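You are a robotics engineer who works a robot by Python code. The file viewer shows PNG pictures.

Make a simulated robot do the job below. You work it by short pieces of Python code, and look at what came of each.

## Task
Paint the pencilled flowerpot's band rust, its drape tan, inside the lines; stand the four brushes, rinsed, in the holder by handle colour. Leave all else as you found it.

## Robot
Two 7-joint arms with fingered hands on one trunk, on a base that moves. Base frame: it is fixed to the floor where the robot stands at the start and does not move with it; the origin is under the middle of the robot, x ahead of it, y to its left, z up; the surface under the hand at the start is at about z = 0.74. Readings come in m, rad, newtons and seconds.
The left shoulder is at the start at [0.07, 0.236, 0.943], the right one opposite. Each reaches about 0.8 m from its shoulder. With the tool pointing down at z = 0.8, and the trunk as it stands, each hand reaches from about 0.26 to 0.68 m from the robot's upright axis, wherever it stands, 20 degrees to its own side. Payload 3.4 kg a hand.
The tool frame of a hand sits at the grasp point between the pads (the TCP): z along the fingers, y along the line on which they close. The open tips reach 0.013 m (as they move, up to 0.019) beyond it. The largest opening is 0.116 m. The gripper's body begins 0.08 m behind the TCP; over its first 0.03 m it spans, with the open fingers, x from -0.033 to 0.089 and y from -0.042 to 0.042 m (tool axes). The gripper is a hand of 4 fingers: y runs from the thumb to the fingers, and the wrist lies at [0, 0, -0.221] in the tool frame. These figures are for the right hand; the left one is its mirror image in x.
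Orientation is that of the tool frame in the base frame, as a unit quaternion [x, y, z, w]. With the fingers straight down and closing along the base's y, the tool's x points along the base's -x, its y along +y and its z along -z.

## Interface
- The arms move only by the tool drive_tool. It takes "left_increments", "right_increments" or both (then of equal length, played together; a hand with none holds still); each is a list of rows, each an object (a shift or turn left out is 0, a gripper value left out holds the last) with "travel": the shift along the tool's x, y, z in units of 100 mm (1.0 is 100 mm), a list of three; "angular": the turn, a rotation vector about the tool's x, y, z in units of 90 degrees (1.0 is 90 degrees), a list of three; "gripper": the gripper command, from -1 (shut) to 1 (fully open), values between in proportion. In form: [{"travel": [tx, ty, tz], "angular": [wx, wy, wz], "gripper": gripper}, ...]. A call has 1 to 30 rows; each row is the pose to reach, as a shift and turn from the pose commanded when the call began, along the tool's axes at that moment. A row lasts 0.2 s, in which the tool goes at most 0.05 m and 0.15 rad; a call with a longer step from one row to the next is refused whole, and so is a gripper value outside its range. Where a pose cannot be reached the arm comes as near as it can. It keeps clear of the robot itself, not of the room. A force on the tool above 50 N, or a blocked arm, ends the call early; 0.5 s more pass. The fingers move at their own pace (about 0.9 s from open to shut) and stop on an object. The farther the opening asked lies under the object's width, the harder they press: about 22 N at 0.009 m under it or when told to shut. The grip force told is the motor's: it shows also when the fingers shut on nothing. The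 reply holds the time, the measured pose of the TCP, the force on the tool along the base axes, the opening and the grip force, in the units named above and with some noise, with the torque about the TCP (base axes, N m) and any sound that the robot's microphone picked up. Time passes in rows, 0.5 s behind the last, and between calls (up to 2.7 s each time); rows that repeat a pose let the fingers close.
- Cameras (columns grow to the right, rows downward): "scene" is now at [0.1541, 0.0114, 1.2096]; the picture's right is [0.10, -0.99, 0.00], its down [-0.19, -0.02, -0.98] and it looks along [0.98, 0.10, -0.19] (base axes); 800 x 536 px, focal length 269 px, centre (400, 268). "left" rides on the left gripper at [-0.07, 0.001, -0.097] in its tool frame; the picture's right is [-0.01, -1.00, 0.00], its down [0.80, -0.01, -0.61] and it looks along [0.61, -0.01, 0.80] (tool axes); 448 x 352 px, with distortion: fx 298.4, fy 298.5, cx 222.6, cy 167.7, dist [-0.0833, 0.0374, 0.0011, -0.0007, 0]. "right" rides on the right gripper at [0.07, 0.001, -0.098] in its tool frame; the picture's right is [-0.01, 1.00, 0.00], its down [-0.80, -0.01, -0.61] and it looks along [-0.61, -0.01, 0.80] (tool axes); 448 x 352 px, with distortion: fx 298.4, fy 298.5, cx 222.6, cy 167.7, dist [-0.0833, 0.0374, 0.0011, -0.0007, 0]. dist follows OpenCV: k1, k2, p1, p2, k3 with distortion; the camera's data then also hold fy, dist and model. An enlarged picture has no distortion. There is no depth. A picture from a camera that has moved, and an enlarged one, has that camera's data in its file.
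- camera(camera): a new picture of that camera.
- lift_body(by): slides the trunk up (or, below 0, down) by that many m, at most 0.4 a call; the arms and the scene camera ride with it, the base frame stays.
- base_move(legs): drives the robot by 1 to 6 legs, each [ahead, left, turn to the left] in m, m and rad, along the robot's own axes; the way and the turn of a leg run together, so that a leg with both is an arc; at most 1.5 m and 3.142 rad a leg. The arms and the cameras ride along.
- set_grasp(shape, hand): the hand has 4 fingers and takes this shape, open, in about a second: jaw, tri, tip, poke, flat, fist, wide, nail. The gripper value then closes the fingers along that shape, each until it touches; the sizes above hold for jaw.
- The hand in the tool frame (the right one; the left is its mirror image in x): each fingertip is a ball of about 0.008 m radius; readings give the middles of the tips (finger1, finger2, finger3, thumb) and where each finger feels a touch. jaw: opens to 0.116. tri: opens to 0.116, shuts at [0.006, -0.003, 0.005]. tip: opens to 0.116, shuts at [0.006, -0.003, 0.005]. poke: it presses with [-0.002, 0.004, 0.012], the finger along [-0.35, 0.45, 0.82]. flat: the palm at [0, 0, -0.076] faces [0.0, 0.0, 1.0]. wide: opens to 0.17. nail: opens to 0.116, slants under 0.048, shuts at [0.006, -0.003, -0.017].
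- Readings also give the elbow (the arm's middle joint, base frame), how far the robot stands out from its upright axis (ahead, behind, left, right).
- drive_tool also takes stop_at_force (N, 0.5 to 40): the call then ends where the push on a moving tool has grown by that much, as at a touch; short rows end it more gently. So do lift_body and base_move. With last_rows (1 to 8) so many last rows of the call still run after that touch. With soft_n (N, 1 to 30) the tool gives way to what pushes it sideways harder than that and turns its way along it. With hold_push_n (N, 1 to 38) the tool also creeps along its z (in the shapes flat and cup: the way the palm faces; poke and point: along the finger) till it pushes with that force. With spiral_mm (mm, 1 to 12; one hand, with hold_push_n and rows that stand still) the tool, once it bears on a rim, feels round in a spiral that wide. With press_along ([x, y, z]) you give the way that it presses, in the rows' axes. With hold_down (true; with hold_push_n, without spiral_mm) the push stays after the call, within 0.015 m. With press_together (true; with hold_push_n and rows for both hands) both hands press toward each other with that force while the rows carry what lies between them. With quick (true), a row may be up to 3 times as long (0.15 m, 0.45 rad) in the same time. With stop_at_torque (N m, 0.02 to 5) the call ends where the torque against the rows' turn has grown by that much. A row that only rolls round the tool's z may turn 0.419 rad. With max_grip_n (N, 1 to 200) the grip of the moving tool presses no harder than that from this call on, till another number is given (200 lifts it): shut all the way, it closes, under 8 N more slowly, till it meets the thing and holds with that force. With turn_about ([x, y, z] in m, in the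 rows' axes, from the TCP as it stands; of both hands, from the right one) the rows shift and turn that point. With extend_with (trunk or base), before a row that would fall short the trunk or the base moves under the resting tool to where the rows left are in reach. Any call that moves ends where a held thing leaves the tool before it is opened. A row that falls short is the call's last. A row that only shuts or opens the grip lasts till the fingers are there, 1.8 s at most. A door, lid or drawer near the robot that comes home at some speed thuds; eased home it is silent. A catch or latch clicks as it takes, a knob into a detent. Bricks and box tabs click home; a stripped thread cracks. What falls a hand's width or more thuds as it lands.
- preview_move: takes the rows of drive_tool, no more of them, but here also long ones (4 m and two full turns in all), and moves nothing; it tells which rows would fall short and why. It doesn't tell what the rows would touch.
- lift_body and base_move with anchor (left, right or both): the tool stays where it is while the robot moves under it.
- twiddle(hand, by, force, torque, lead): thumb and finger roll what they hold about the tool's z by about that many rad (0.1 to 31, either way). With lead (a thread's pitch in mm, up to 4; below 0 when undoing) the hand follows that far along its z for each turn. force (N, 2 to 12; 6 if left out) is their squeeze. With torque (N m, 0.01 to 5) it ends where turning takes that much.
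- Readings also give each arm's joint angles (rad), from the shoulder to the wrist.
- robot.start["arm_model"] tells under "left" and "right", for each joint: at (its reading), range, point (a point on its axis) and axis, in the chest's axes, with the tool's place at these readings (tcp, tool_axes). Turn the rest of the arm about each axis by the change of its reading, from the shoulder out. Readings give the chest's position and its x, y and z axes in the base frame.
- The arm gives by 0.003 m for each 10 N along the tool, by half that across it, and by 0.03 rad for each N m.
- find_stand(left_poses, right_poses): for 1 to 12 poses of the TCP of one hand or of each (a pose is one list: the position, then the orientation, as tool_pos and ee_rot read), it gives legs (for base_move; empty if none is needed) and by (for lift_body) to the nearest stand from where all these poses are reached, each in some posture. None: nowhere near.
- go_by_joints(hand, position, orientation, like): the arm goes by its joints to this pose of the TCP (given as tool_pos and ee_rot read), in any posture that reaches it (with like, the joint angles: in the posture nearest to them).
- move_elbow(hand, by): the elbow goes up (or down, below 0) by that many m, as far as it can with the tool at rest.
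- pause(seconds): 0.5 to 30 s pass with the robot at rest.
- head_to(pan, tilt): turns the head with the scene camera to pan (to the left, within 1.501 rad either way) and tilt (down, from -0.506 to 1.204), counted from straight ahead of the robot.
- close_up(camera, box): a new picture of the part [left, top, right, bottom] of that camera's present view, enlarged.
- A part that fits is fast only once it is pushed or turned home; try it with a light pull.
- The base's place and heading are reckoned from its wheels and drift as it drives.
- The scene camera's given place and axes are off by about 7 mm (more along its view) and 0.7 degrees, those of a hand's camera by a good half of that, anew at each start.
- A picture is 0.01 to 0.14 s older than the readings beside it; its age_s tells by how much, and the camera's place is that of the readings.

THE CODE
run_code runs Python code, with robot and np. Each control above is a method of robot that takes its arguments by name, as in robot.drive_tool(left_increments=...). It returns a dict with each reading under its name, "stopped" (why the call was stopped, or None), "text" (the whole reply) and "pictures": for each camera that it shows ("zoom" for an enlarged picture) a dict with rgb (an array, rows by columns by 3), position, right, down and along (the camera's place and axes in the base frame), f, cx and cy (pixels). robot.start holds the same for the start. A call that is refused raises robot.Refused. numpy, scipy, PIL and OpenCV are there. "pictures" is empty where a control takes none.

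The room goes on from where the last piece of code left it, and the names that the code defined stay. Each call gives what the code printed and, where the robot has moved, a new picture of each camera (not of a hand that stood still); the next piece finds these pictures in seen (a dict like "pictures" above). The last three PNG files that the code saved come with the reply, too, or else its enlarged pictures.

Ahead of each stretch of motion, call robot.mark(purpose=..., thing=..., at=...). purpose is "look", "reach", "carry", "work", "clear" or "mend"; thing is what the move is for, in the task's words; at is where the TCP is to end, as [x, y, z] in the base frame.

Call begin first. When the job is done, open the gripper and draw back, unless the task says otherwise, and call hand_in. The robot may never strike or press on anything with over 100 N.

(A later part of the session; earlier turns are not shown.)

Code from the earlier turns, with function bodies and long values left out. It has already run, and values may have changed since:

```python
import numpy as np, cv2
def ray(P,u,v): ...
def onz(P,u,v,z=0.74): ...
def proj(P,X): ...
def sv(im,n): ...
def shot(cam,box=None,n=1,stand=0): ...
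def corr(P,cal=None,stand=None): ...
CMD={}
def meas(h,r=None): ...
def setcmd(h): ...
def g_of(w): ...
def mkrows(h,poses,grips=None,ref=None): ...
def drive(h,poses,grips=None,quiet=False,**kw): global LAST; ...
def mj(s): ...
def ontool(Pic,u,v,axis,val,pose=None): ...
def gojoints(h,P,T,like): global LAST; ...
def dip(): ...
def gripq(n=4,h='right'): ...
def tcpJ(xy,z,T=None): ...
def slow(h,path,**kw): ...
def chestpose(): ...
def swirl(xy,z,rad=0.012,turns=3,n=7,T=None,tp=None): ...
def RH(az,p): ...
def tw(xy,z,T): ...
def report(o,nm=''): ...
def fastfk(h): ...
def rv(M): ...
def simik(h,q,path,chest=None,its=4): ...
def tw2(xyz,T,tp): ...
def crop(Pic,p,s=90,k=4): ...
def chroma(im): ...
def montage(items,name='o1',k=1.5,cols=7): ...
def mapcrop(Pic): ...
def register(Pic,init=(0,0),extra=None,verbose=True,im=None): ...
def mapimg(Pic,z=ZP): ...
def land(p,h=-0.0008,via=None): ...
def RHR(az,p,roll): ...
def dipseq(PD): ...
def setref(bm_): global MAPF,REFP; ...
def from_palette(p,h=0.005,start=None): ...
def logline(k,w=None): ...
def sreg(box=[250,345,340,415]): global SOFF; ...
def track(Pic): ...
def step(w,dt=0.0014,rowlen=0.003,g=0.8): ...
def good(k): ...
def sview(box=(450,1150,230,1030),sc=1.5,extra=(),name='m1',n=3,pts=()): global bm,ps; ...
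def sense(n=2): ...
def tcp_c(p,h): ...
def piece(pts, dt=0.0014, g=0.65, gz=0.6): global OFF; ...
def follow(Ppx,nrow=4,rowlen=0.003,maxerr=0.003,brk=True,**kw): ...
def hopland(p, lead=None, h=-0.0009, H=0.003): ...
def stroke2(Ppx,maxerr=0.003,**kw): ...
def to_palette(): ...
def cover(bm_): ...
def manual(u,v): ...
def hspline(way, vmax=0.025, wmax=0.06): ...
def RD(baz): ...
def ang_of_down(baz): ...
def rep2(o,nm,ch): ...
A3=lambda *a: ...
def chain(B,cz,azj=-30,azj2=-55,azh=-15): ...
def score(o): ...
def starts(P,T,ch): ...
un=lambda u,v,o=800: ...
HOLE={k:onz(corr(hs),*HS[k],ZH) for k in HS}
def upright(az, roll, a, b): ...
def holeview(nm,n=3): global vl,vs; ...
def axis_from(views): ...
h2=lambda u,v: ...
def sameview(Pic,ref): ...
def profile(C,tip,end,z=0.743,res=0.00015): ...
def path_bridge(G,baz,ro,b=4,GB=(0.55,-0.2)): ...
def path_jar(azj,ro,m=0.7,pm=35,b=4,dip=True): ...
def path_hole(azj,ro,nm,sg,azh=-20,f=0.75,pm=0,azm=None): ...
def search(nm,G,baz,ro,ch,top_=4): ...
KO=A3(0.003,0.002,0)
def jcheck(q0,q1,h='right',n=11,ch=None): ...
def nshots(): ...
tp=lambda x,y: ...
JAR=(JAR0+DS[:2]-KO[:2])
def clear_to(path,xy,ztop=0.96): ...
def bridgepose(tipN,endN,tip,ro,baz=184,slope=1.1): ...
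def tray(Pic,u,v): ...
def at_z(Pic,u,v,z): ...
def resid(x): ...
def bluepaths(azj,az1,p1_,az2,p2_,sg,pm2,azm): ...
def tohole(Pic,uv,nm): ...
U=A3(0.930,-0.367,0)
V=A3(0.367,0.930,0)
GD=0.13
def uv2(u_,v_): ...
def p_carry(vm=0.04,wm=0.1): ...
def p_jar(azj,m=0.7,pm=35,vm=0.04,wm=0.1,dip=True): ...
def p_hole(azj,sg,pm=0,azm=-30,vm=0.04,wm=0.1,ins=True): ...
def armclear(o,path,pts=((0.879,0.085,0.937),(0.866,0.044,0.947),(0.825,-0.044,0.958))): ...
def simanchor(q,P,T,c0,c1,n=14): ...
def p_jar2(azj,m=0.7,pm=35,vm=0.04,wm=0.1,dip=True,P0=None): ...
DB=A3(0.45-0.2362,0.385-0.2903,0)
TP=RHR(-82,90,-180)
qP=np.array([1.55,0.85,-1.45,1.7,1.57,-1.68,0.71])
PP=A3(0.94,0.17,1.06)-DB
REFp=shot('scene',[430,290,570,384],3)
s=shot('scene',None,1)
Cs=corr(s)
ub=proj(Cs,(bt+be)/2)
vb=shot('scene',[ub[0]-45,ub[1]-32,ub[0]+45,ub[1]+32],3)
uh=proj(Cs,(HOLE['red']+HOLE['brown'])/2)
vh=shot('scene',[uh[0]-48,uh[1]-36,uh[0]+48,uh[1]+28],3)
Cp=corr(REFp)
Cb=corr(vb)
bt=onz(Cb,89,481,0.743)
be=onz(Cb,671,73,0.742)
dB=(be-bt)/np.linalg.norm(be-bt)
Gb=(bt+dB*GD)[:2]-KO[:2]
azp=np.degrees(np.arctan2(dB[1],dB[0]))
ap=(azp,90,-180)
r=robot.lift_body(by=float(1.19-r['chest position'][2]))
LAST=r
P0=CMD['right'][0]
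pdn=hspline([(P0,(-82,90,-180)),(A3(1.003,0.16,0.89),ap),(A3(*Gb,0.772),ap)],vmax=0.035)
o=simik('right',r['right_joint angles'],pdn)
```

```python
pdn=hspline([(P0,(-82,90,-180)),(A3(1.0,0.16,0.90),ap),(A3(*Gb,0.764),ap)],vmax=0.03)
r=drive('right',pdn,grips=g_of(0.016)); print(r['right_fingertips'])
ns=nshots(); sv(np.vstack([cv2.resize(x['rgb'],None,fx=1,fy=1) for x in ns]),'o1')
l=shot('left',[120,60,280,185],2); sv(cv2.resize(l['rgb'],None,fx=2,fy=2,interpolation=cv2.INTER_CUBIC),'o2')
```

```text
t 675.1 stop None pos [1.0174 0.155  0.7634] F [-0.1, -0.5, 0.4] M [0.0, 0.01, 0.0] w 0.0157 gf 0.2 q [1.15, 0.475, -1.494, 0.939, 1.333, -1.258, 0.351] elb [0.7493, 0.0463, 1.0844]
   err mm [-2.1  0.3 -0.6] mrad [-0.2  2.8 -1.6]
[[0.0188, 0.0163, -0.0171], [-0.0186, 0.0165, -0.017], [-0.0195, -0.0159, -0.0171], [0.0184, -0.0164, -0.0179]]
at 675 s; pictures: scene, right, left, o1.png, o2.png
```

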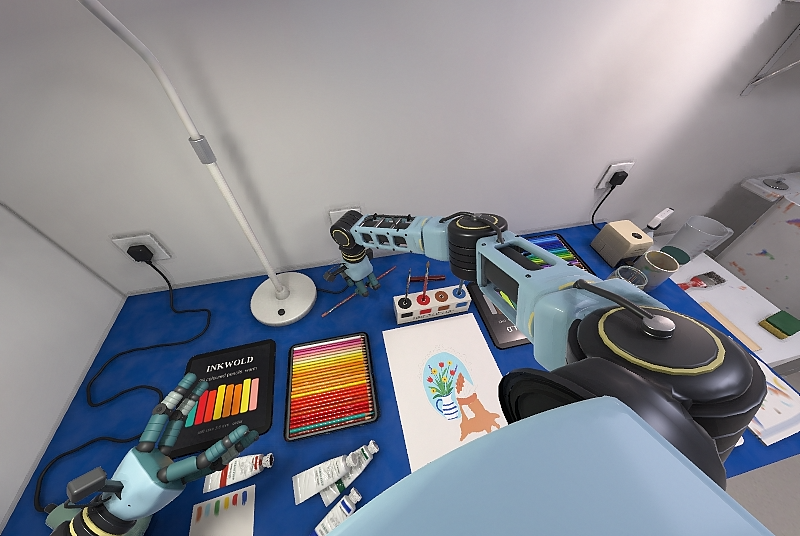

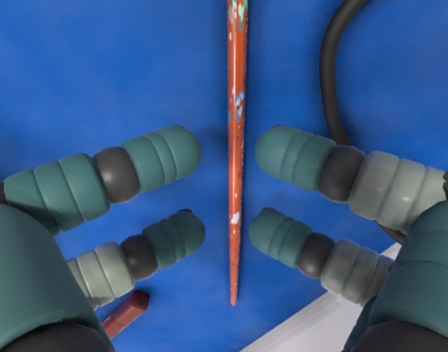

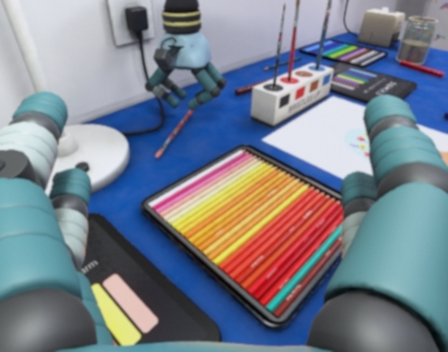

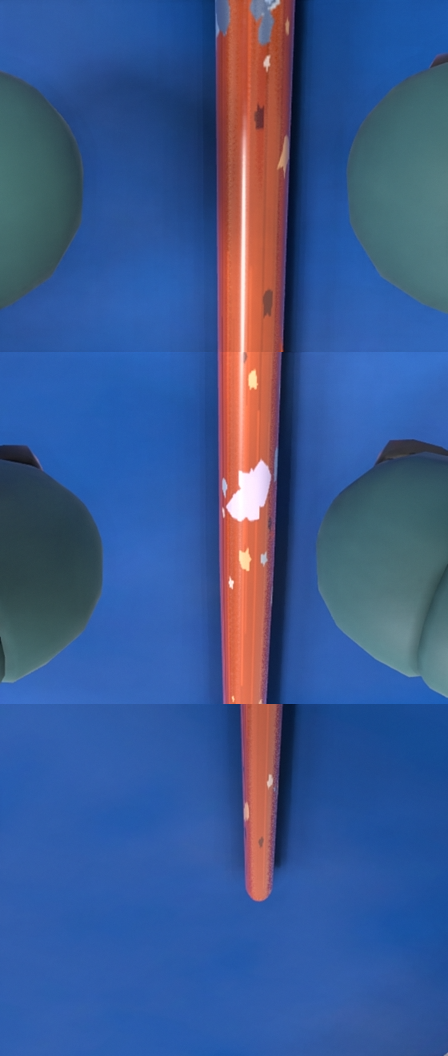

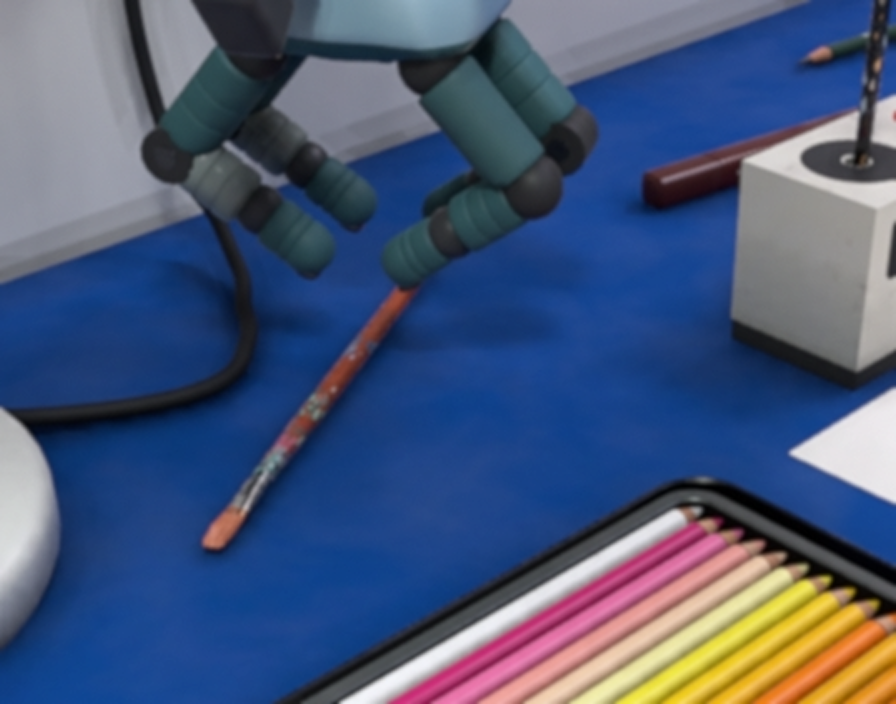

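```python
P,T=meas('right'); zt=P[2]-0.7428
def edges(Pic,v):
    row=Pic['rgb'][v-2:v+3].astype(float).mean(0); m=(row[:,0]-row[:,2])>-25; m[:140]=False; m[310:]=False; i=np.where(m&(row[:,0]>70))[0]; return i.min()-0.5,i.max()+0.5
pts=[]
for k,vs_ in ((0,(70,150,240,330)),(1,(50,250,330)),(2,(30,150))):
    for v in vs_:
        a,b=edges(ns[k],v); A=ontool(ns[k],a,v,2,zt); Bq=ontool(ns[k],b,v,2,zt); pts.append((A+Bq)/2); print(k,v,a,b,((A+Bq)/2*1000).round(1),'dia %.1f'%(np.linalg.norm(A-Bq)*1000))
pts=np.array(pts); cf=np.polyfit(pts[:,0],pts[:,1],1); print(cf)
print('end',ontool(ns[2],259,196,2,zt+0.001))
for k,(a,b),v in ((0,(83,347),185),(1,(103,316),215)): print('tips mid',(ontool(ns[k],(a+b)/2,v,2,-0.017)*1000).round(1))
```

```text
0 70 215.5 291.5 [ 5.   3.6 20.6] dia 6.7
0 150 216.5 288.5 [-3.4  3.7 20.6] dia 6.6
0 240 216.5 285.5 [-13.6   3.7  20.6] dia 6.6
0 330 217.5 282.5 [-24.7   3.8  20.6] dia 6.5
1 50 217.5 278.5 [-37.5   3.8  20.6] dia 6.4
1 250 220.5 271.5 [-70.2   4.1  20.6] dia 6.1
1 330 222.5 266.5 [-85.8   4.1  20.6] dia 5.5
2 30 241.5 280.5 [-107.2    4.3   20.6] dia 4.8
2 150 244.5 273.5 [-135.5    4.4   20.6] dia 3.9
[-0.00563877  0.00363735]
end [-0.14960441  0.00459402  0.0216    ]
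tips mid [ 18.6  -0.5 -17. ]
tips mid [-19.2  -0.9 -17. ]
at 675 s; pictures: none, as the robot has not moved
```

```python
Pc_,Tc_=CMD['right']; sh=Tc_[:,1]*0.0040
path=[(A3(*(Pc_+sh*f_)[:2],z),Tc_) for f_,z in ((0.6,0.759),(1,0.751),(1,0.744),(1,0.739),(1,0.7365))]
r=drive('right',path)
ns=nshots(); sv(np.vstack([x['rgb'] for x in ns]),'o1')
```

```text
t 677.2 stop None pos [1.0217 0.1556 0.7348] F [-0.2, -0.4, -0.4] M [-0.01, 0.03, 0.01] w 0.0156 gf 0.1 q [1.11, 0.394, -1.487, 0.787, 1.328, -1.206, 0.284] elb [0.7528, 0.0685, 1.0724]
   err mm [-1.7  0.4 -1.7] mrad [-1.5  1.3 -1.6]
at 677 s; pictures: scene, right, o1.png
```

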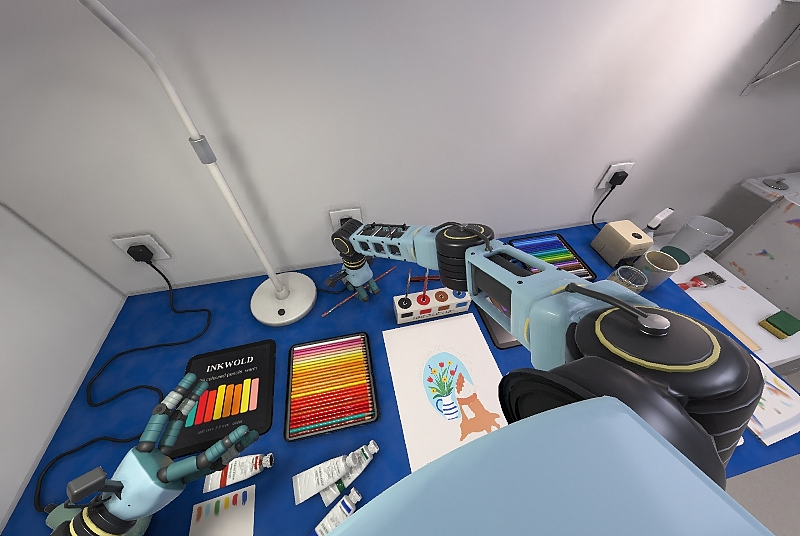

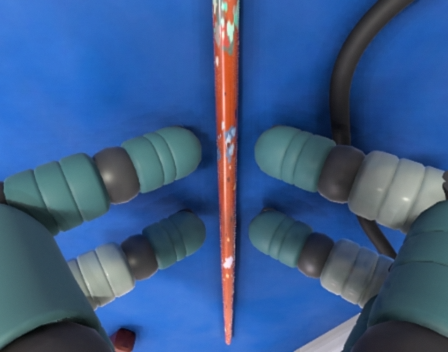

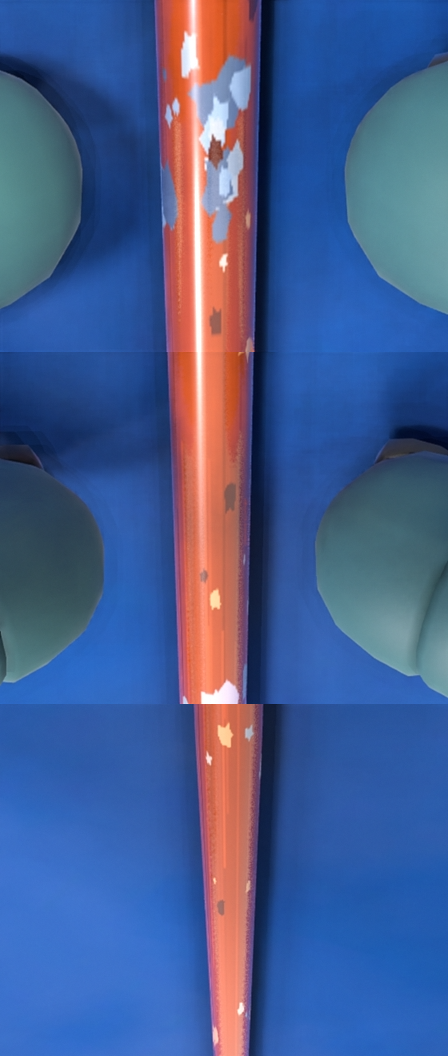

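```python
Pc_,Tc_=CMD['right']
r=drive('right',[(Pc_,Tc_)]*8,grips=[g_of(0.016)]*5+[-1]*3,hold_push_n=3,max_grip_n=5); gripq(); print(r['right_fingertips'])
ns=nshots(); sv(np.vstack([x['rgb'] for x in ns]),'o1')
```

```text
t 679.6 stop None pos [1.0227 0.1561 0.7315] F [0.5, -0.6, 3.5] M [0.0, 0.0, 0.01] w 0.0001 gf 4.7 q [1.103, 0.379, -1.484, 0.757, 1.328, -1.197, 0.269] elb [0.7531, 0.0694, 1.0709]
   err mm [-0.7  0.9 -5. ] mrad [ 1.3  1.5 -4.4]
w 0.0001 z offsets mm [np.float64(6.0), np.float64(5.8), np.float64(4.0), np.float64(3.9)] tips y [ 7.9  6.7 -6.9 -7.6]
[[0.0193, 0.0079, -0.0196], [-0.0192, 0.0067, -0.0197], [-0.0187, -0.0069, -0.0184], [0.0184, -0.0076, -0.0178]]
at 680 s; pictures: scene, right, left, o1.png
```

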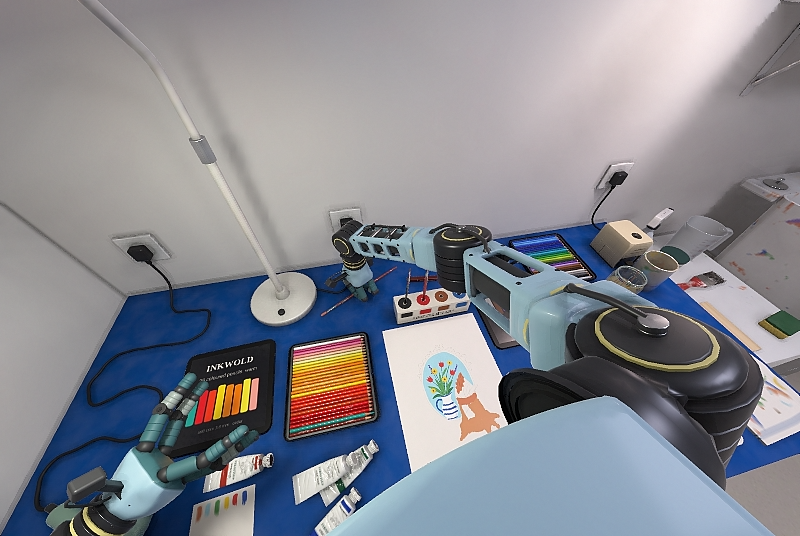

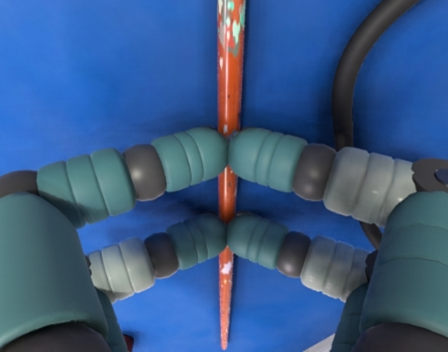

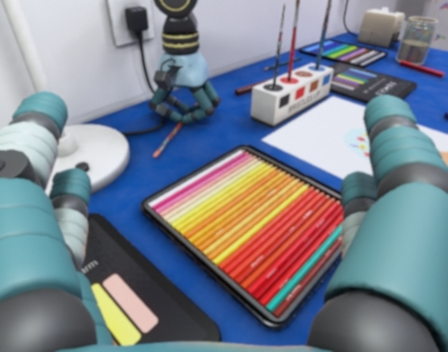

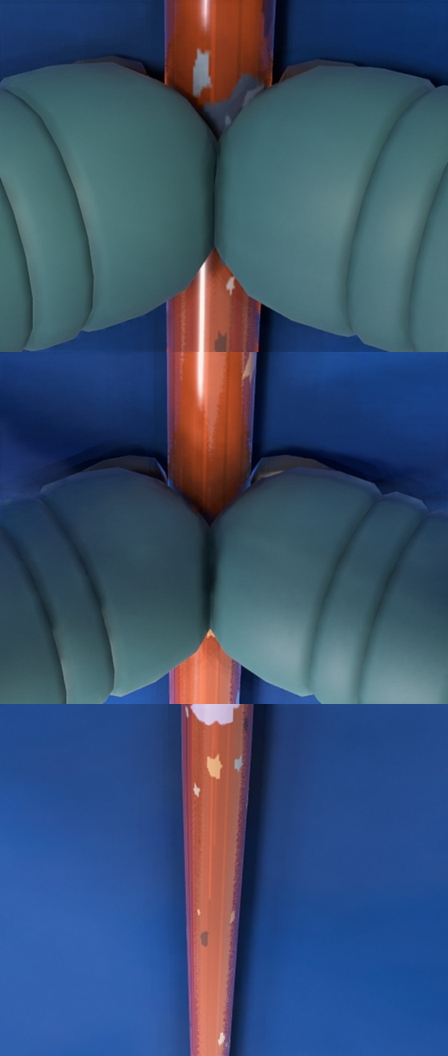

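```python
Pc_,Tc_=CMD['right']
robot.mark(purpose='carry',thing='brown brush to the palette rim and tin, to take it anew for rinsing',at=[0.555,-0.205,0.745])
zs=np.cumsum([0.0004]*6+[0.0007,0.001,0.0015,0.002,0.003,0.003])
r=drive('right',[(Pc_+[0,0,z],Tc_) for z in zs]); gripq(); print(r['right_fingertips'],r['right_touch'] if 'right_touch' in r else None)
ns=nshots(); sv(np.vstack([x['rgb'] for x in ns]),'o1')
l=shot('left',[120,60,280,185],2); sv(cv2.resize(l['rgb'],None,fx=2,fy=2,interpolation=cv2.INTER_CUBIC),'o2')
```

```text
t 682.7 stop None pos [1.0215 0.1553 0.7431] F [-0.5, -0.1, 0.4] M [0.0, -0.01, -0.02] w 0.0 gf 5.2 q [1.119, 0.417, -1.48, 0.827, 1.323, -1.225, 0.3] elb [0.7519, 0.061, 1.0737]
   err mm [-1.2 -0.8 -2. ] mrad [-2.8 -0.2  0. ]
w 0.0 z offsets mm [np.float64(7.8), np.float64(7.7), np.float64(6.7), np.float64(6.5)] tips y [ 5.4  6.4 -5.9 -5.3]
[[0.0184, 0.0054, -0.0179], [-0.0188, 0.0064, -0.0182], [-0.0187, -0.0059, -0.0176], [0.0187, -0.0053, -0.018]] [[0.0187, 0.0037, -0.0101], [-0.016, 0.0036, -0.0105], [-0.0147, -0.0027, -0.0109], [0.0175, -0.0017, -0.0115]]
at 683 s; pictures: scene, right, left, o1.png, o2.png
```

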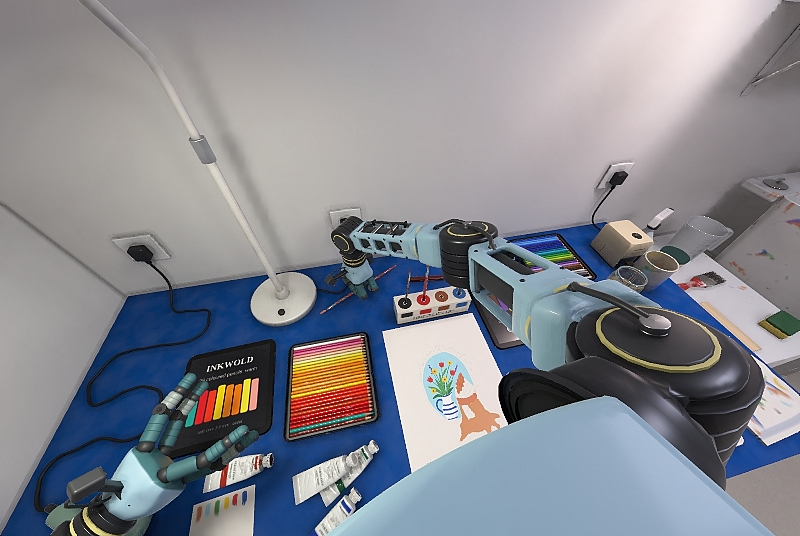

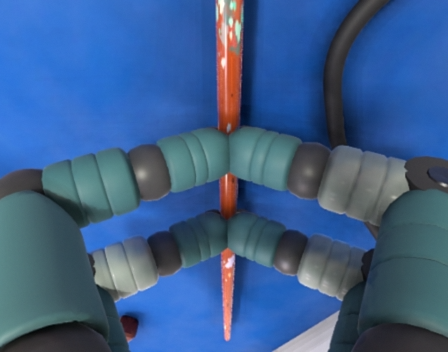

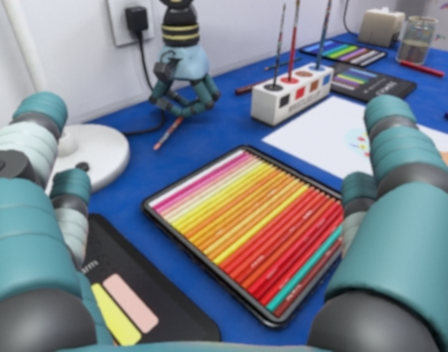

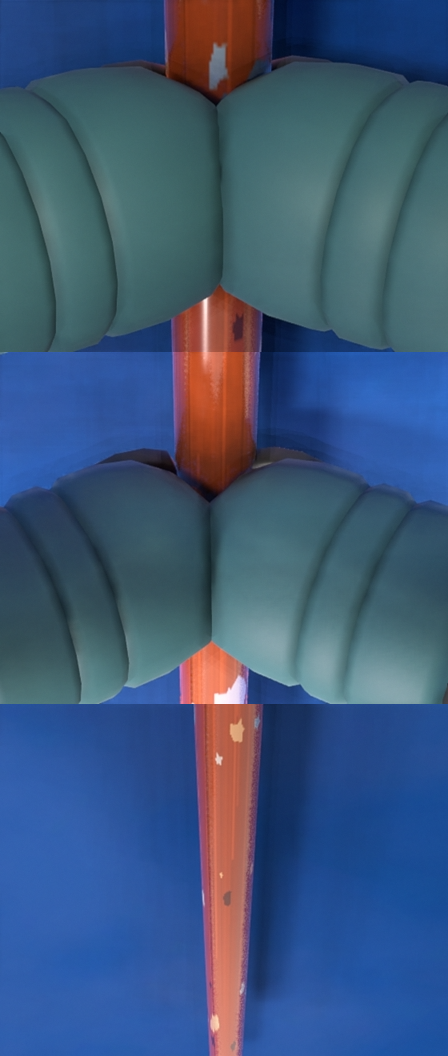

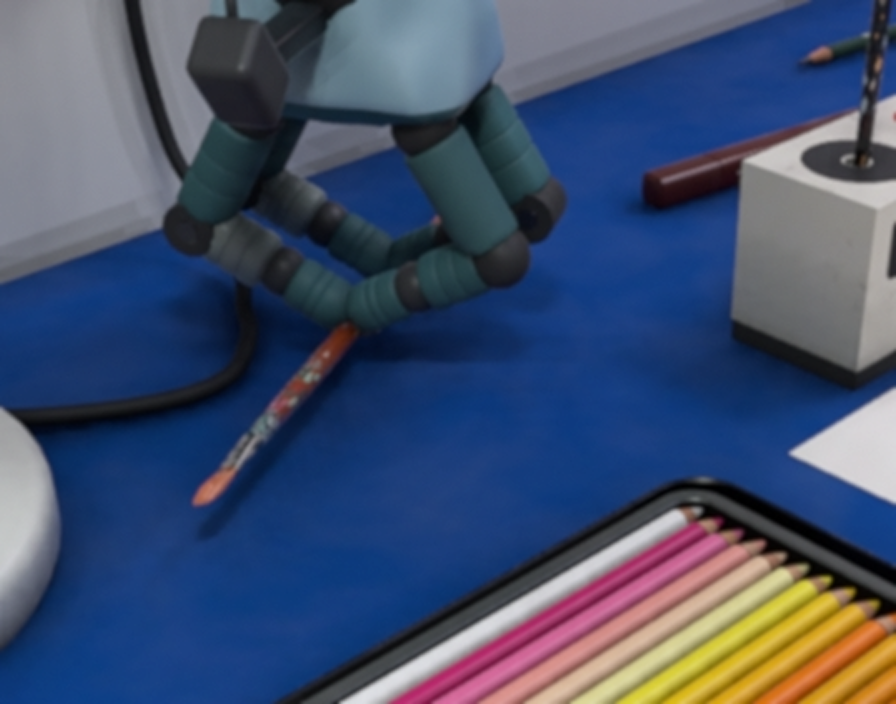

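```python
e_=shot('right',[195,305,260,352],2); sv(e_['rgb'],'o1')
P,T=meas('right'); Cs=corr(shot('scene')); ut=proj(Cs,P+T@A3(0.125,0,-0.01)); ue=proj(Cs,P+T@A3(-0.15,0,-0.01))
vb=shot('scene',[ut[0]-8,ue[1]-8,ue[0]+8,ut[1]+8],3); sv(vb['rgb'],'o2')
```

```text
at 683 s; pictures: o1.png, o2.png
```

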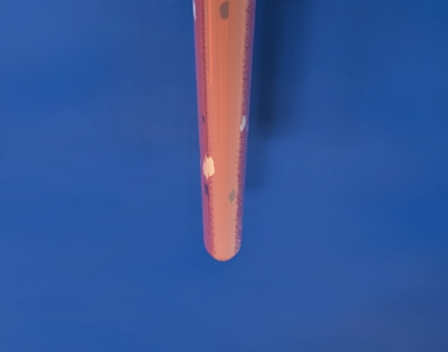

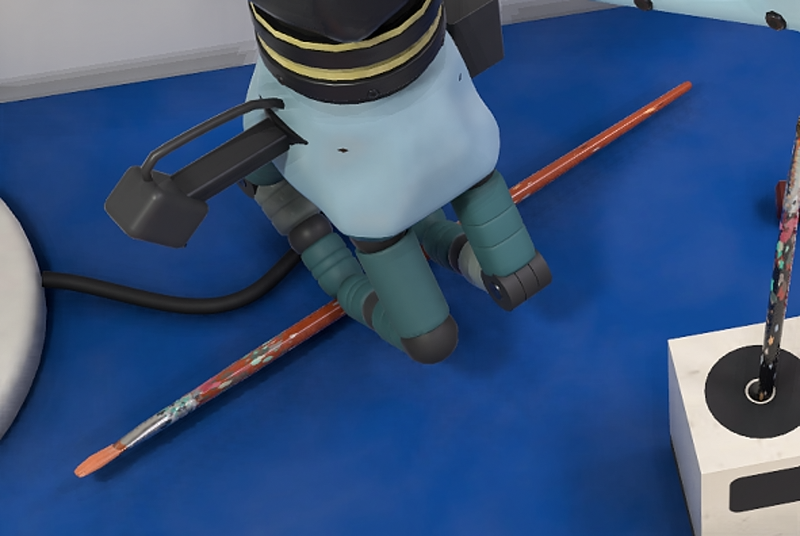

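```python
eN=ontool(e_,222,256,0,-0.1490); print('end',eN)
for k,v in ((0,30),(0,330),(2,30),(2,300)):
    a,b=edges(ns[k],v); A=ontool(ns[k],a,v,2,-0.0095); Bq=ontool(ns[k],b,v,2,-0.0095); print(k,v,((A+Bq)/2*1000).round(1),'dia %.2f'%(np.linalg.norm(A-Bq)*1000))
Cb=corr(vb); Cb['position']=Cb['position']-KO
for uv,yv in (((77,473),0.0005),((690,85),0.0003)):
    o_,d_=ray(Cb,*uv); o_=T.T@(o_-P); d_=T.T@d_; print(o_+d_*(yv-o_[1])/d_[1])
Cl=corr(l); print(onz(Cl,196/2,503/2,0.755))
```

```text
end [-0.149       0.00066356 -0.00605079]
0 30 [22.8  0.5 -9.5] dia 6.59
0 330 [-2.4  0.5 -9.5] dia 6.45
2 30 [-64.    0.6  -9.5] dia 6.13
2 300 [-117.2    0.5   -9.5] dia 4.07
[ 0.12852817  0.0005     -0.01106818]
[-0.14739524  0.0003     -0.00065539]
[1.00490881 0.28729746 0.755     ]
at 683 s; pictures: none, as the robot has not moved
```

```python
tipN=A3(0.1255,0.0005,-0.0118); endN=A3(-0.149,0.0006,-0.0058)
PB,hb=bridgepose(tipN,endN,(0.428,-0.211,0.7545),-180); print(PB,hb)
Pc_,Tc_=CMD['right']; print('u,v',Pc_@U,Pc_@V)
way=[(Pc_,ap),(A3(*uv2(0.897,0.47),0.765),(-86,90,-180)),(A3(*uv2(0.905,0.34),0.768),(-97,90,-180)),(A3(*uv2(0.895,0.19),0.768),(-95,90,-180)),(A3(*uv2(0.84,0.095),0.768),(-75,90,-180)),(A3(0.72,-0.225,0.765),(-32,90,-180)),(PB+[0.03,0,0.017],(0,hb[1],-180)),(PB+[0,0,0.012],hb)]
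pcar=hspline(way,vmax=0.0115,wmax=0.03); print(len(pcar))
hc=(HOLE['red']+HOLE['brown'])/2-KO
def dhold(X):
    d=X-hc; return np.hypot(np.maximum(0,np.abs(d@U)-0.028),np.maximum(0,np.abs(d@V)-0.102))
body=np.array([(x,y,z) for x in (-0.033,0.033) for y,z in ((0.065,-0.045),(-0.065,-0.045))]+[(0.09,0.015,-0.1),(0.09,-0.015,-0.1),(-0.075,0.015,-0.12),(-0.075,-0.015,-0.12)])
br=np.array([tipN+(endN-tipN)*s_ for s_ in np.linspace(0,1,12)])
print('holder: brush %.3f hand %.3f'%(min(dhold(P+br@T.T).min() for P,T in pcar),min(dhold(P+body@T.T).min() for P,T in pcar)),'wall %.3f'%(1.017-max(((P+np.vstack([br,body])@T.T)@U).max() for P,T in pcar)),'low',min((P+br@T.T)[:,2].min() for P,T in pcar[6:]))
o=simik('right',LAST['right_joint angles'],pcar); rep2(o,'carry',None); print(armclear(o,pcar))
print(robot.preview_move(right_increments=mkrows('right',pcar[2::3][:30]))['text'][:200])
```

```text
[ 0.55326299 -0.20278782  0.74303335] (np.float64(3.9791283595059324), np.float64(89.84783269776273), -180)
u,v 0.8938223000000001 0.5205039
92
holder: brush 0.000 hand 0.018 wall 0.041 low 0.7612290430133302
carry          n 92 step 0.06 margin 0.56(j2) q4 0.82..1.77 err 0.0000 elbz 1.08 end [ 0.71  2.   -1.91  1.77  1.9  -0.42 -2.15] [ 0.45 -0.11  1.25]
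0.07827230299936326
every row is in reach
right fingertips at the last pose, as now bent (base frame): [[0.541, -0.199, 0.773], [0.579, -0.197, 0.773], [0.58, -0.209, 0.773], [0.542, -0.21, 0.773]]
at 683 s; pictures: scene
```

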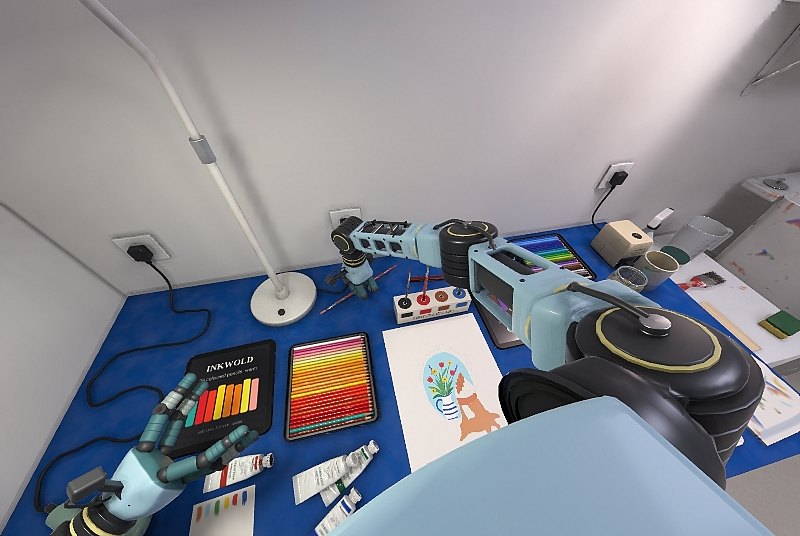

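```python
way=[(Pc_,ap),(A3(*uv2(0.899,0.47),0.765),(-87,90,-180)),(A3(*uv2(0.912,0.34),0.768),(-101,90,-180)),(A3(*uv2(0.895,0.17),0.768),(-105,90,-180)),(A3(*uv2(0.835,0.075),0.768),(-88,90,-180)),(A3(0.715,-0.238,0.765),(-42,90,-180)),(PB+[0.03,-0.003,0.017],(-2,hb[1],-180)),(PB+[0,0,0.012],hb)]
pcar=hspline(way,vmax=0.0115,wmax=0.03); print(len(pcar))
dd=[dhold(P+br@T.T).min() for P,T in pcar]; print(np.round(dd[::4],3))
print('holder: brush %.3f hand %.3f'%(min(dd),min(dhold(P+body@T.T).min() for P,T in pcar)),'wall %.3f'%(1.017-max(((P+np.vstack([br,body])@T.T)@U).max() for P,T in pcar)))
o=simik('right',LAST['right_joint angles'],pcar); rep2(o,'carry',None); print(armclear(o,pcar))
print('jar',min(np.linalg.norm((P+np.vstack([br,body])@T.T)[:,:2]-JAR,axis=1).min() for P,T in pcar))
print(robot.preview_move(right_increments=mkrows('right',pcar[3::4][:30]))['text'][:40])
```

```text
103
[0.114 0.1   0.088 0.085 0.084 0.083 0.085 0.082 0.075 0.052 0.019 0.044
 0.057 0.074 0.094 0.116 0.139 0.16  0.179 0.193 0.201 0.2   0.187 0.173
 0.161 0.156]
holder: brush 0.019 hand 0.022 wall 0.035
carry          n103 step 0.06 margin 0.57(j2) q4 0.82..1.77 err 0.0000 elbz 1.08 end [ 0.69  2.   -1.89  1.77  1.92 -0.42 -2.16] [ 0.45 -0.11  1.25]
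0.07977124732500161
jar 0.16597108474960093
every row is in reach
right fingertips a
at 683 s; pictures: scene
```

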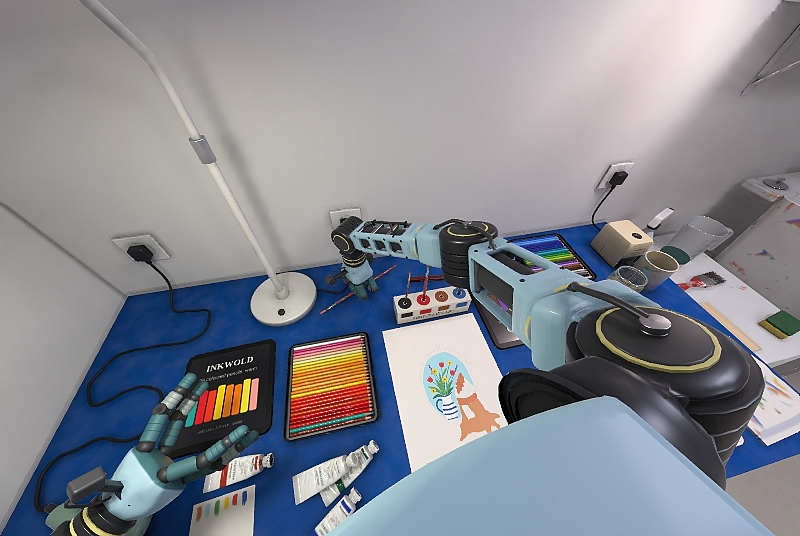

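```python
way[3]=(A3(*uv2(0.90,0.16),0.768),(-105,90,-180)); way[4]=(A3(*uv2(0.84,0.062),0.768),(-90,90,-180))
pcar=hspline(way,vmax=0.012,wmax=0.032); print(len(pcar),min(dhold(P+br@T.T).min() for P,T in pcar))
o=simik('right',LAST['right_joint angles'],pcar); rep2(o,'carry',None)
def endv():
    im=shot('right')['rgb'].astype(int); m=((im[:,:,0]-im[:,:,2])>25)&(im[:,:,0]>90)&((im[:,:,0]-im[:,:,1])>35); m[:,:212]=False; m[:,243:]=False; m[:255]=False
    i=np.where(m.sum(1)>=2)[0]; return (i.max() if len(i) else None), len(i)
print(endv())
r=drive('right',pcar[:26]); gripq(); print(endv())
```

```text
94 0.03375866009958617
carry          n 94 step 0.06 margin 0.57(j2) q4 0.82..1.77 err 0.0000 elbz 1.08 end [ 0.68  2.   -1.88  1.77  1.93 -0.41 -2.17] [ 0.45 -0.11  1.25]
(np.int64(339), 85)
t 689.2 stop None pos [ 0.9294 -0.128   0.7673] F [0.7, 0.4, -0.5] M [-0.01, 0.01, -0.01] w 0.0 gf 4.8 q [1.023, 1.061, -1.396, 1.002, 1.511, -1.175, 0.18] elb [0.6525, -0.0793, 1.1081]
   err mm [-0.2 -1.2 -0.7] mrad [-0.9  4.4 -0.4]
w 0.0 z offsets mm [np.float64(8.0), np.float64(9.0), np.float64(7.4), np.float64(6.1)] tips y [ 5.4  5.7 -5.9 -5.3]
(np.int64(339), 85)
at 689 s; pictures: scene, right
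```

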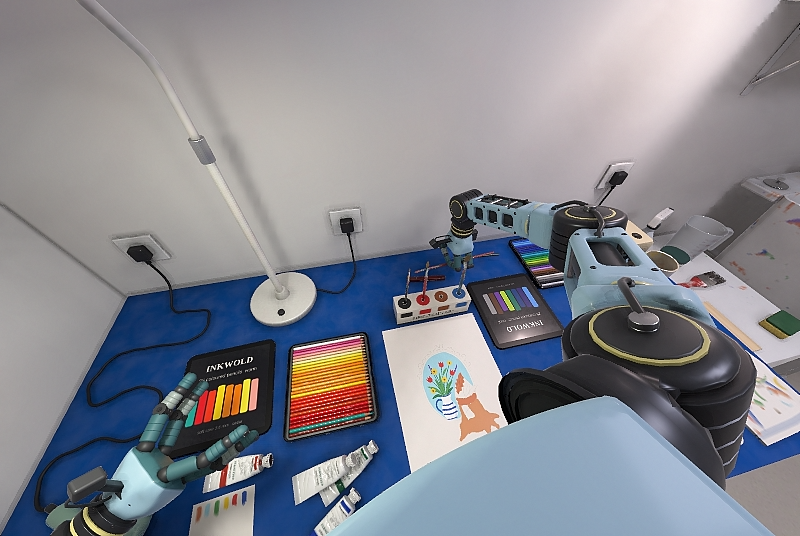

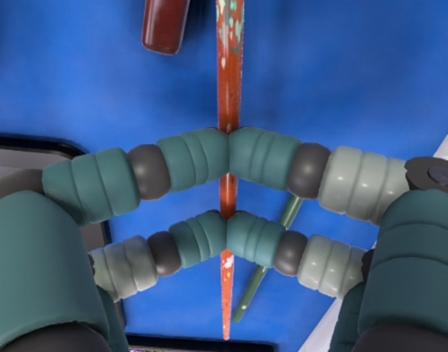

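```python
for a,b in ((26,56),(56,75),(75,len(pcar))):
    r=drive('right',pcar[a:b]); ev=endv(); print(ev)
    if r['stopped'] or ev[0] is None or abs(ev[0]-339)>4: break
gripq()
f_=shot('right',None,2); sv(cv2.resize(f_['rgb'],None,fx=2,fy=2,interpolation=cv2.INTER_CUBIC),'o1')
P,T=meas('right'); ul=proj(corr(shot('left')),P); print(ul)
l=shot('left',[min(ul[0],400)-48,ul[1]-40,min(ul[0],400)+47,ul[1]+35],2); sv(cv2.resize(l['rgb'],None,fx=2,fy=2,interpolation=cv2.INTER_CUBIC),'o2')
```

```text
t 695.7 stop None pos [ 0.7518 -0.2471  0.7652] F [0.1, -0.1, -0.1] M [0.02, 0.0, 0.05] w 0.0 gf 5.3 q [0.665, 1.571, -1.368, 1.267, 1.817, -0.909, -0.853] elb [0.536, -0.1266, 1.1704]
   err mm [ 0.2 -1.3 -1.6] mrad [ 1.4  6.2 -2.7]
(np.int64(328), 74)
w 0.0 z offsets mm [np.float64(7.7), None, None, np.float64(7.7)] tips y [ 5.7  3.8 -4.9 -5.9]
[351.58380182  61.33497914]
at 696 s; pictures: scene, right, o1.png, o2.png
```

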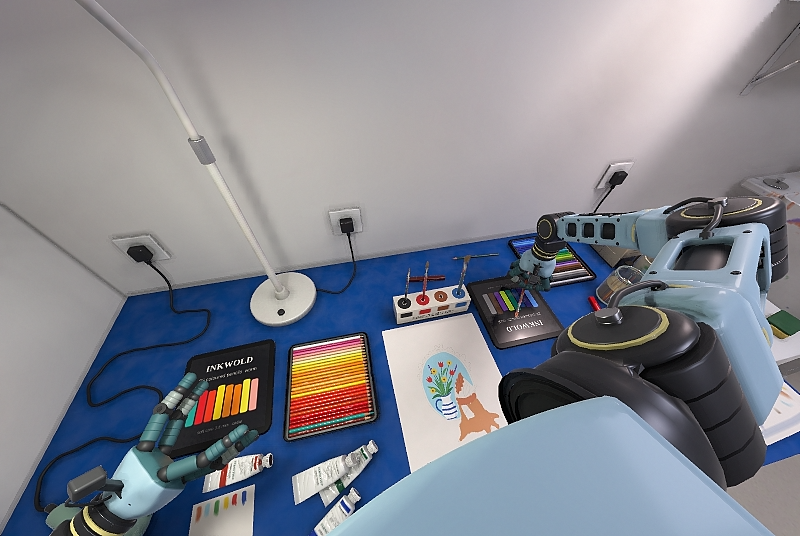

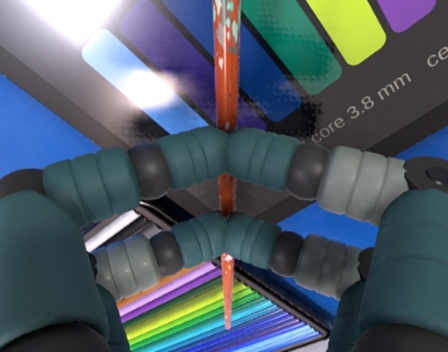

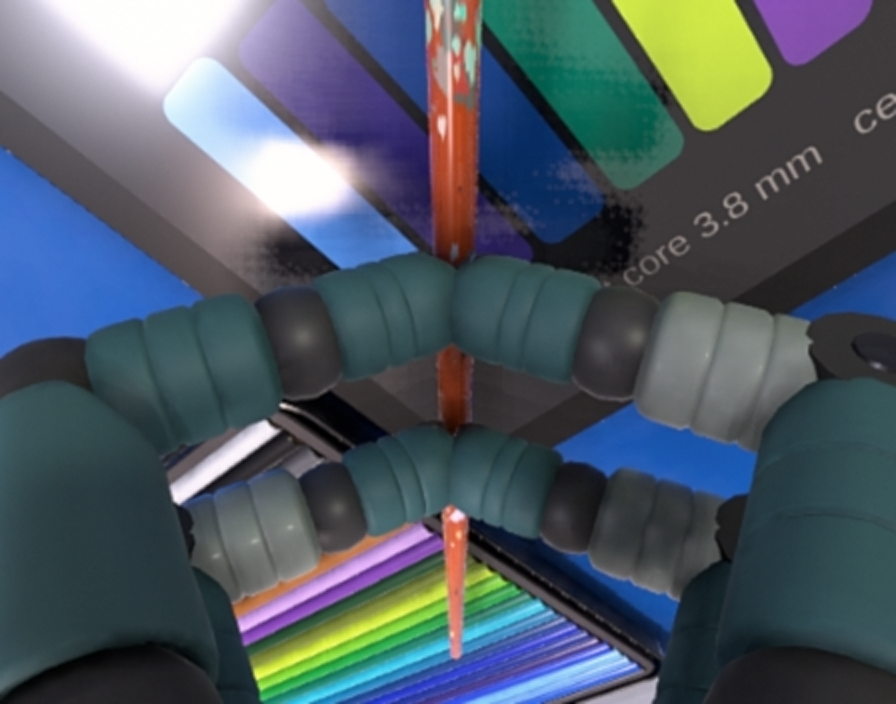

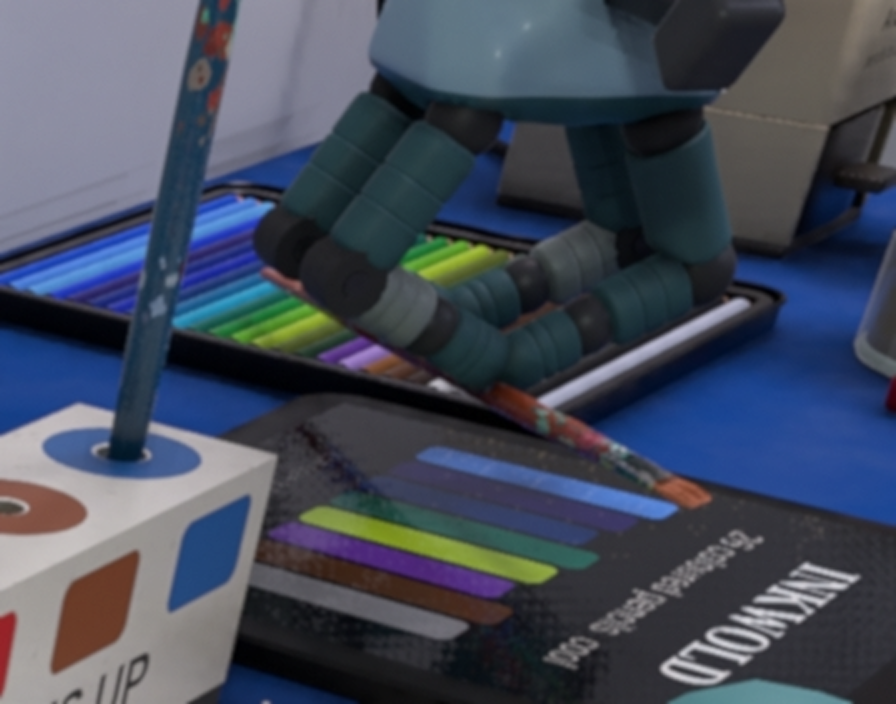

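```python
e_=shot('right',[195,295,260,342],2); ns=nshots(); sv(np.vstack([e_['rgb'],ns[0]['rgb'],ns[1]['rgb']]),'o1')
for k,v in ((0,15),(0,40)):
    a,b=edges(ns[k],v); A=ontool(ns[k],a,v,2,-0.0095); Bq=ontool(ns[k],b,v,2,-0.0095); print(k,v,((A+Bq)/2*1000).round(1),'dia %.2f'%(np.linalg.norm(A-Bq)*1000))
print(LAST['right_touch'],LAST['right_fingertips'])
Cl=corr(l); Cl['position']=Cl['position']+A3(0,-0.009,0)
for uv in ((710/2,500/2),(263/2,272/2)):
    o_,d_=ray(Cl,*uv); o_=T.T@(o_-P); d_=T.T@d_; print(o_+d_*(0-o_[1])/d_[1])
```

```text
0 15 [26.4 -1.3 -9.5] dia 6.72
0 40 [24.6 -1.3 -9.5] dia 6.67
[[0.0211, 0.0039, -0.0114], None, None, [0.0198, -0.0029, -0.0106]] [[0.019, 0.0057, -0.0191], [-0.0191, 0.0038, -0.0184], [-0.0191, -0.0049, -0.0201], [0.0198, -0.0059, -0.0183]]
[ 0.13888536  0.         -0.01829659]
[-1.31922777e-01  5.55111512e-17  2.50561797e-03]
at 696 s; pictures: o1.png
```

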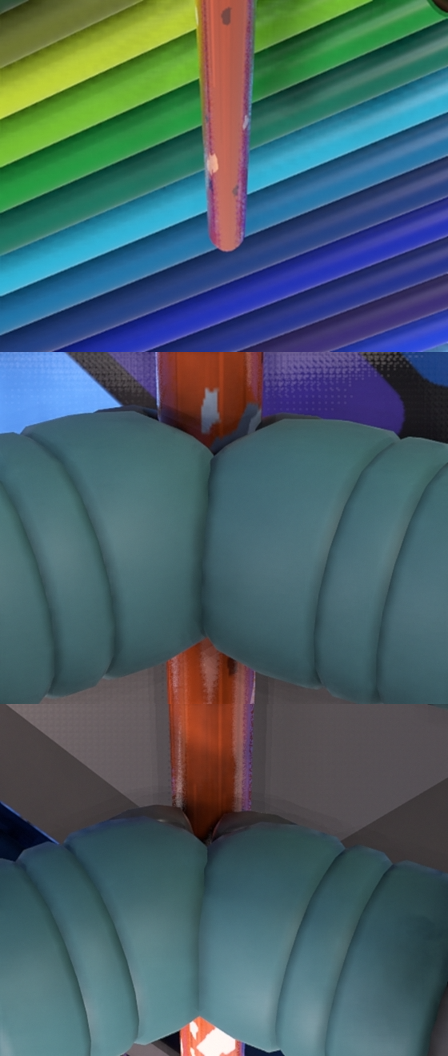

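```python
tipN=A3(0.1255,-0.0015,-0.0180); endN=ontool(e_,226,247,0,-0.1485); print(endN)
PB,hb=bridgepose(tipN,endN,(0.428,-0.211,0.7545),-180); print(PB,hb)
Pc_,Tc_=CMD['right']; az_=np.degrees(np.arctan2(-Tc_[1,0],-Tc_[0,0])); print(az_)
p2=hspline([(Pc_,(az_,90,-180)),(A3(0.64,-0.222,0.762),(-20,(90+hb[1])/2,-180)),(PB+[0,0,0.010],hb)],vmax=0.012,wmax=0.036); print(len(p2))
br=np.array([tipN+(endN-tipN)*s_ for s_ in np.linspace(0,1,12)]); print([round((P+br@T.T)[:,2].min(),3) for P,T in p2[::3]])
r=drive('right',p2[:30]); print(endv())
if len(p2)>30 and not r['stopped']: r=drive('right',p2[30:]); print(endv())
gripq()
f_=shot('right',None,2); sv(cv2.resize(f_['rgb'],None,fx=2,fy=2,interpolation=cv2.INTER_CUBIC),'o1')
P,T=meas('right'); ul=proj(corr(shot('left')),P+T@A3(0.03,0,0)); print(ul)
```

```text
[-1.48500000e-01 -1.02311623e-04  2.79071107e-03]
[ 0.55395505 -0.2013329   0.74362006] (np.float64(3.7085177787455335), np.float64(86.76081096899033), -180)
-63.287810128021725
35
[np.float64(0.764), np.float64(0.764), np.float64(0.764), np.float64(0.764), np.float64(0.764), np.float64(0.764), np.float64(0.764), np.float64(0.763), np.float64(0.763), np.float64(0.762), np.float64(0.76), np.float64(0.759)]
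t 702.3 stop None pos [ 0.5818 -0.2087  0.7551] F [0.2, 0.4, -0.1] M [-0.02, -0.01, 0.0] w 0.0 gf 4.5 q [0.656, 1.97, -1.826, 1.754, 1.962, -0.4, -2.042] elb [0.46, -0.117, 1.2451]
   err mm [-0.5 -0.4 -1.6] mrad [-4.6 -1.1  1. ]
(None, 0)
t 703.7 stop None pos [ 0.554  -0.2035  0.7522] F [-0.6, 0.6, -0.9] M [0.01, -0.01, -0.01] w 0.0 gf 5.2 q [0.737, 2.009, -1.957, 1.768, 2.023, -0.365, -2.281] elb [0.4462, -0.1131, 1.2481]
   err mm [ 0.  -2.2 -1.4] mrad [ 4.2  0.6 -2.6]
(np.int64(264), 10)
no touch
[449.8604596   87.40404377]
at 704 s; pictures: scene, right, left, o1.png
```

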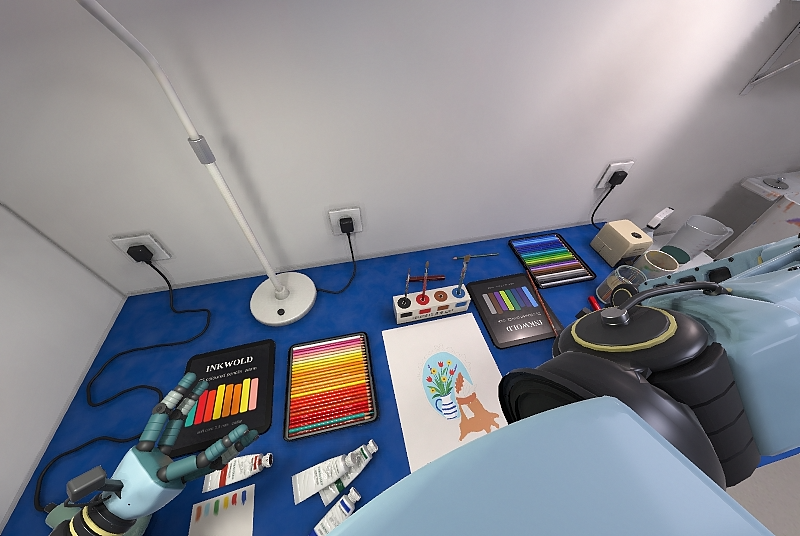

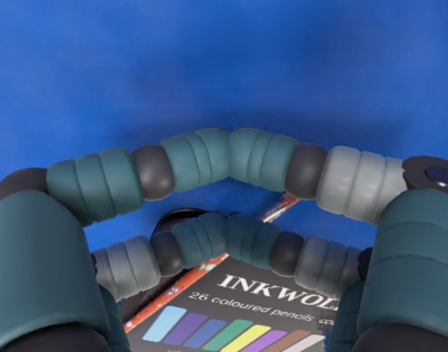

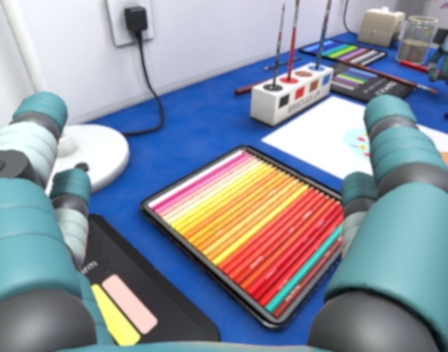

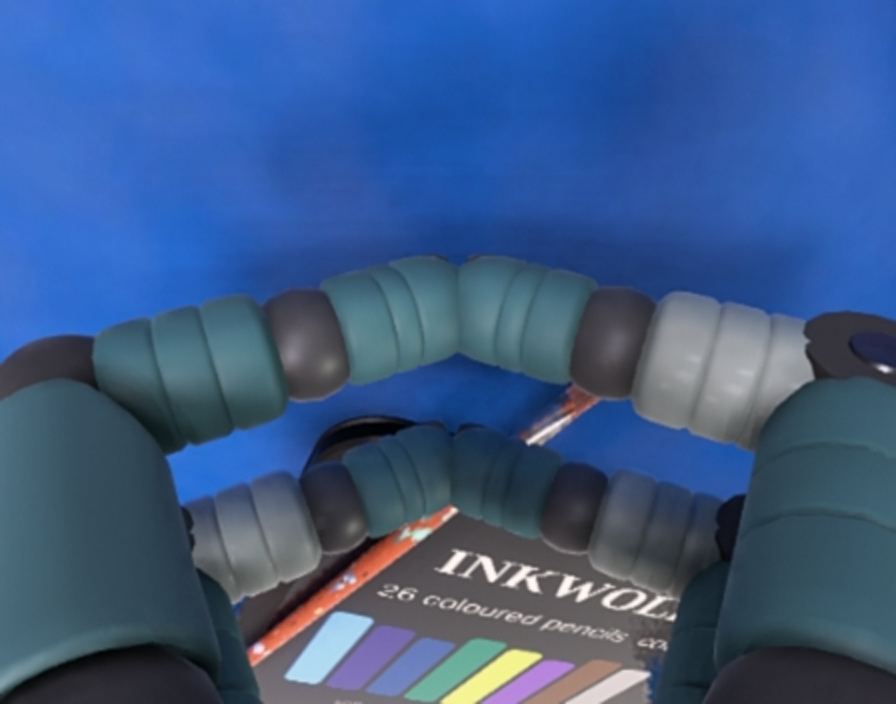

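```python
vb=shot('scene',[500,255,600,345],3); sv(vb['rgb'],'o1')
l=shot('left',[335,50,448,120],3); sv(cv2.resize(l['rgb'],None,fx=2,fy=2,interpolation=cv2.INTER_CUBIC),'o2')
f2=shot('right',[230,170,330,250],3); sv(cv2.resize(f2['rgb'],None,fx=2,fy=2,interpolation=cv2.INTER_CUBIC),'o3')
```

```text
at 704 s; pictures: o1.png, o2.png, o3.png
```

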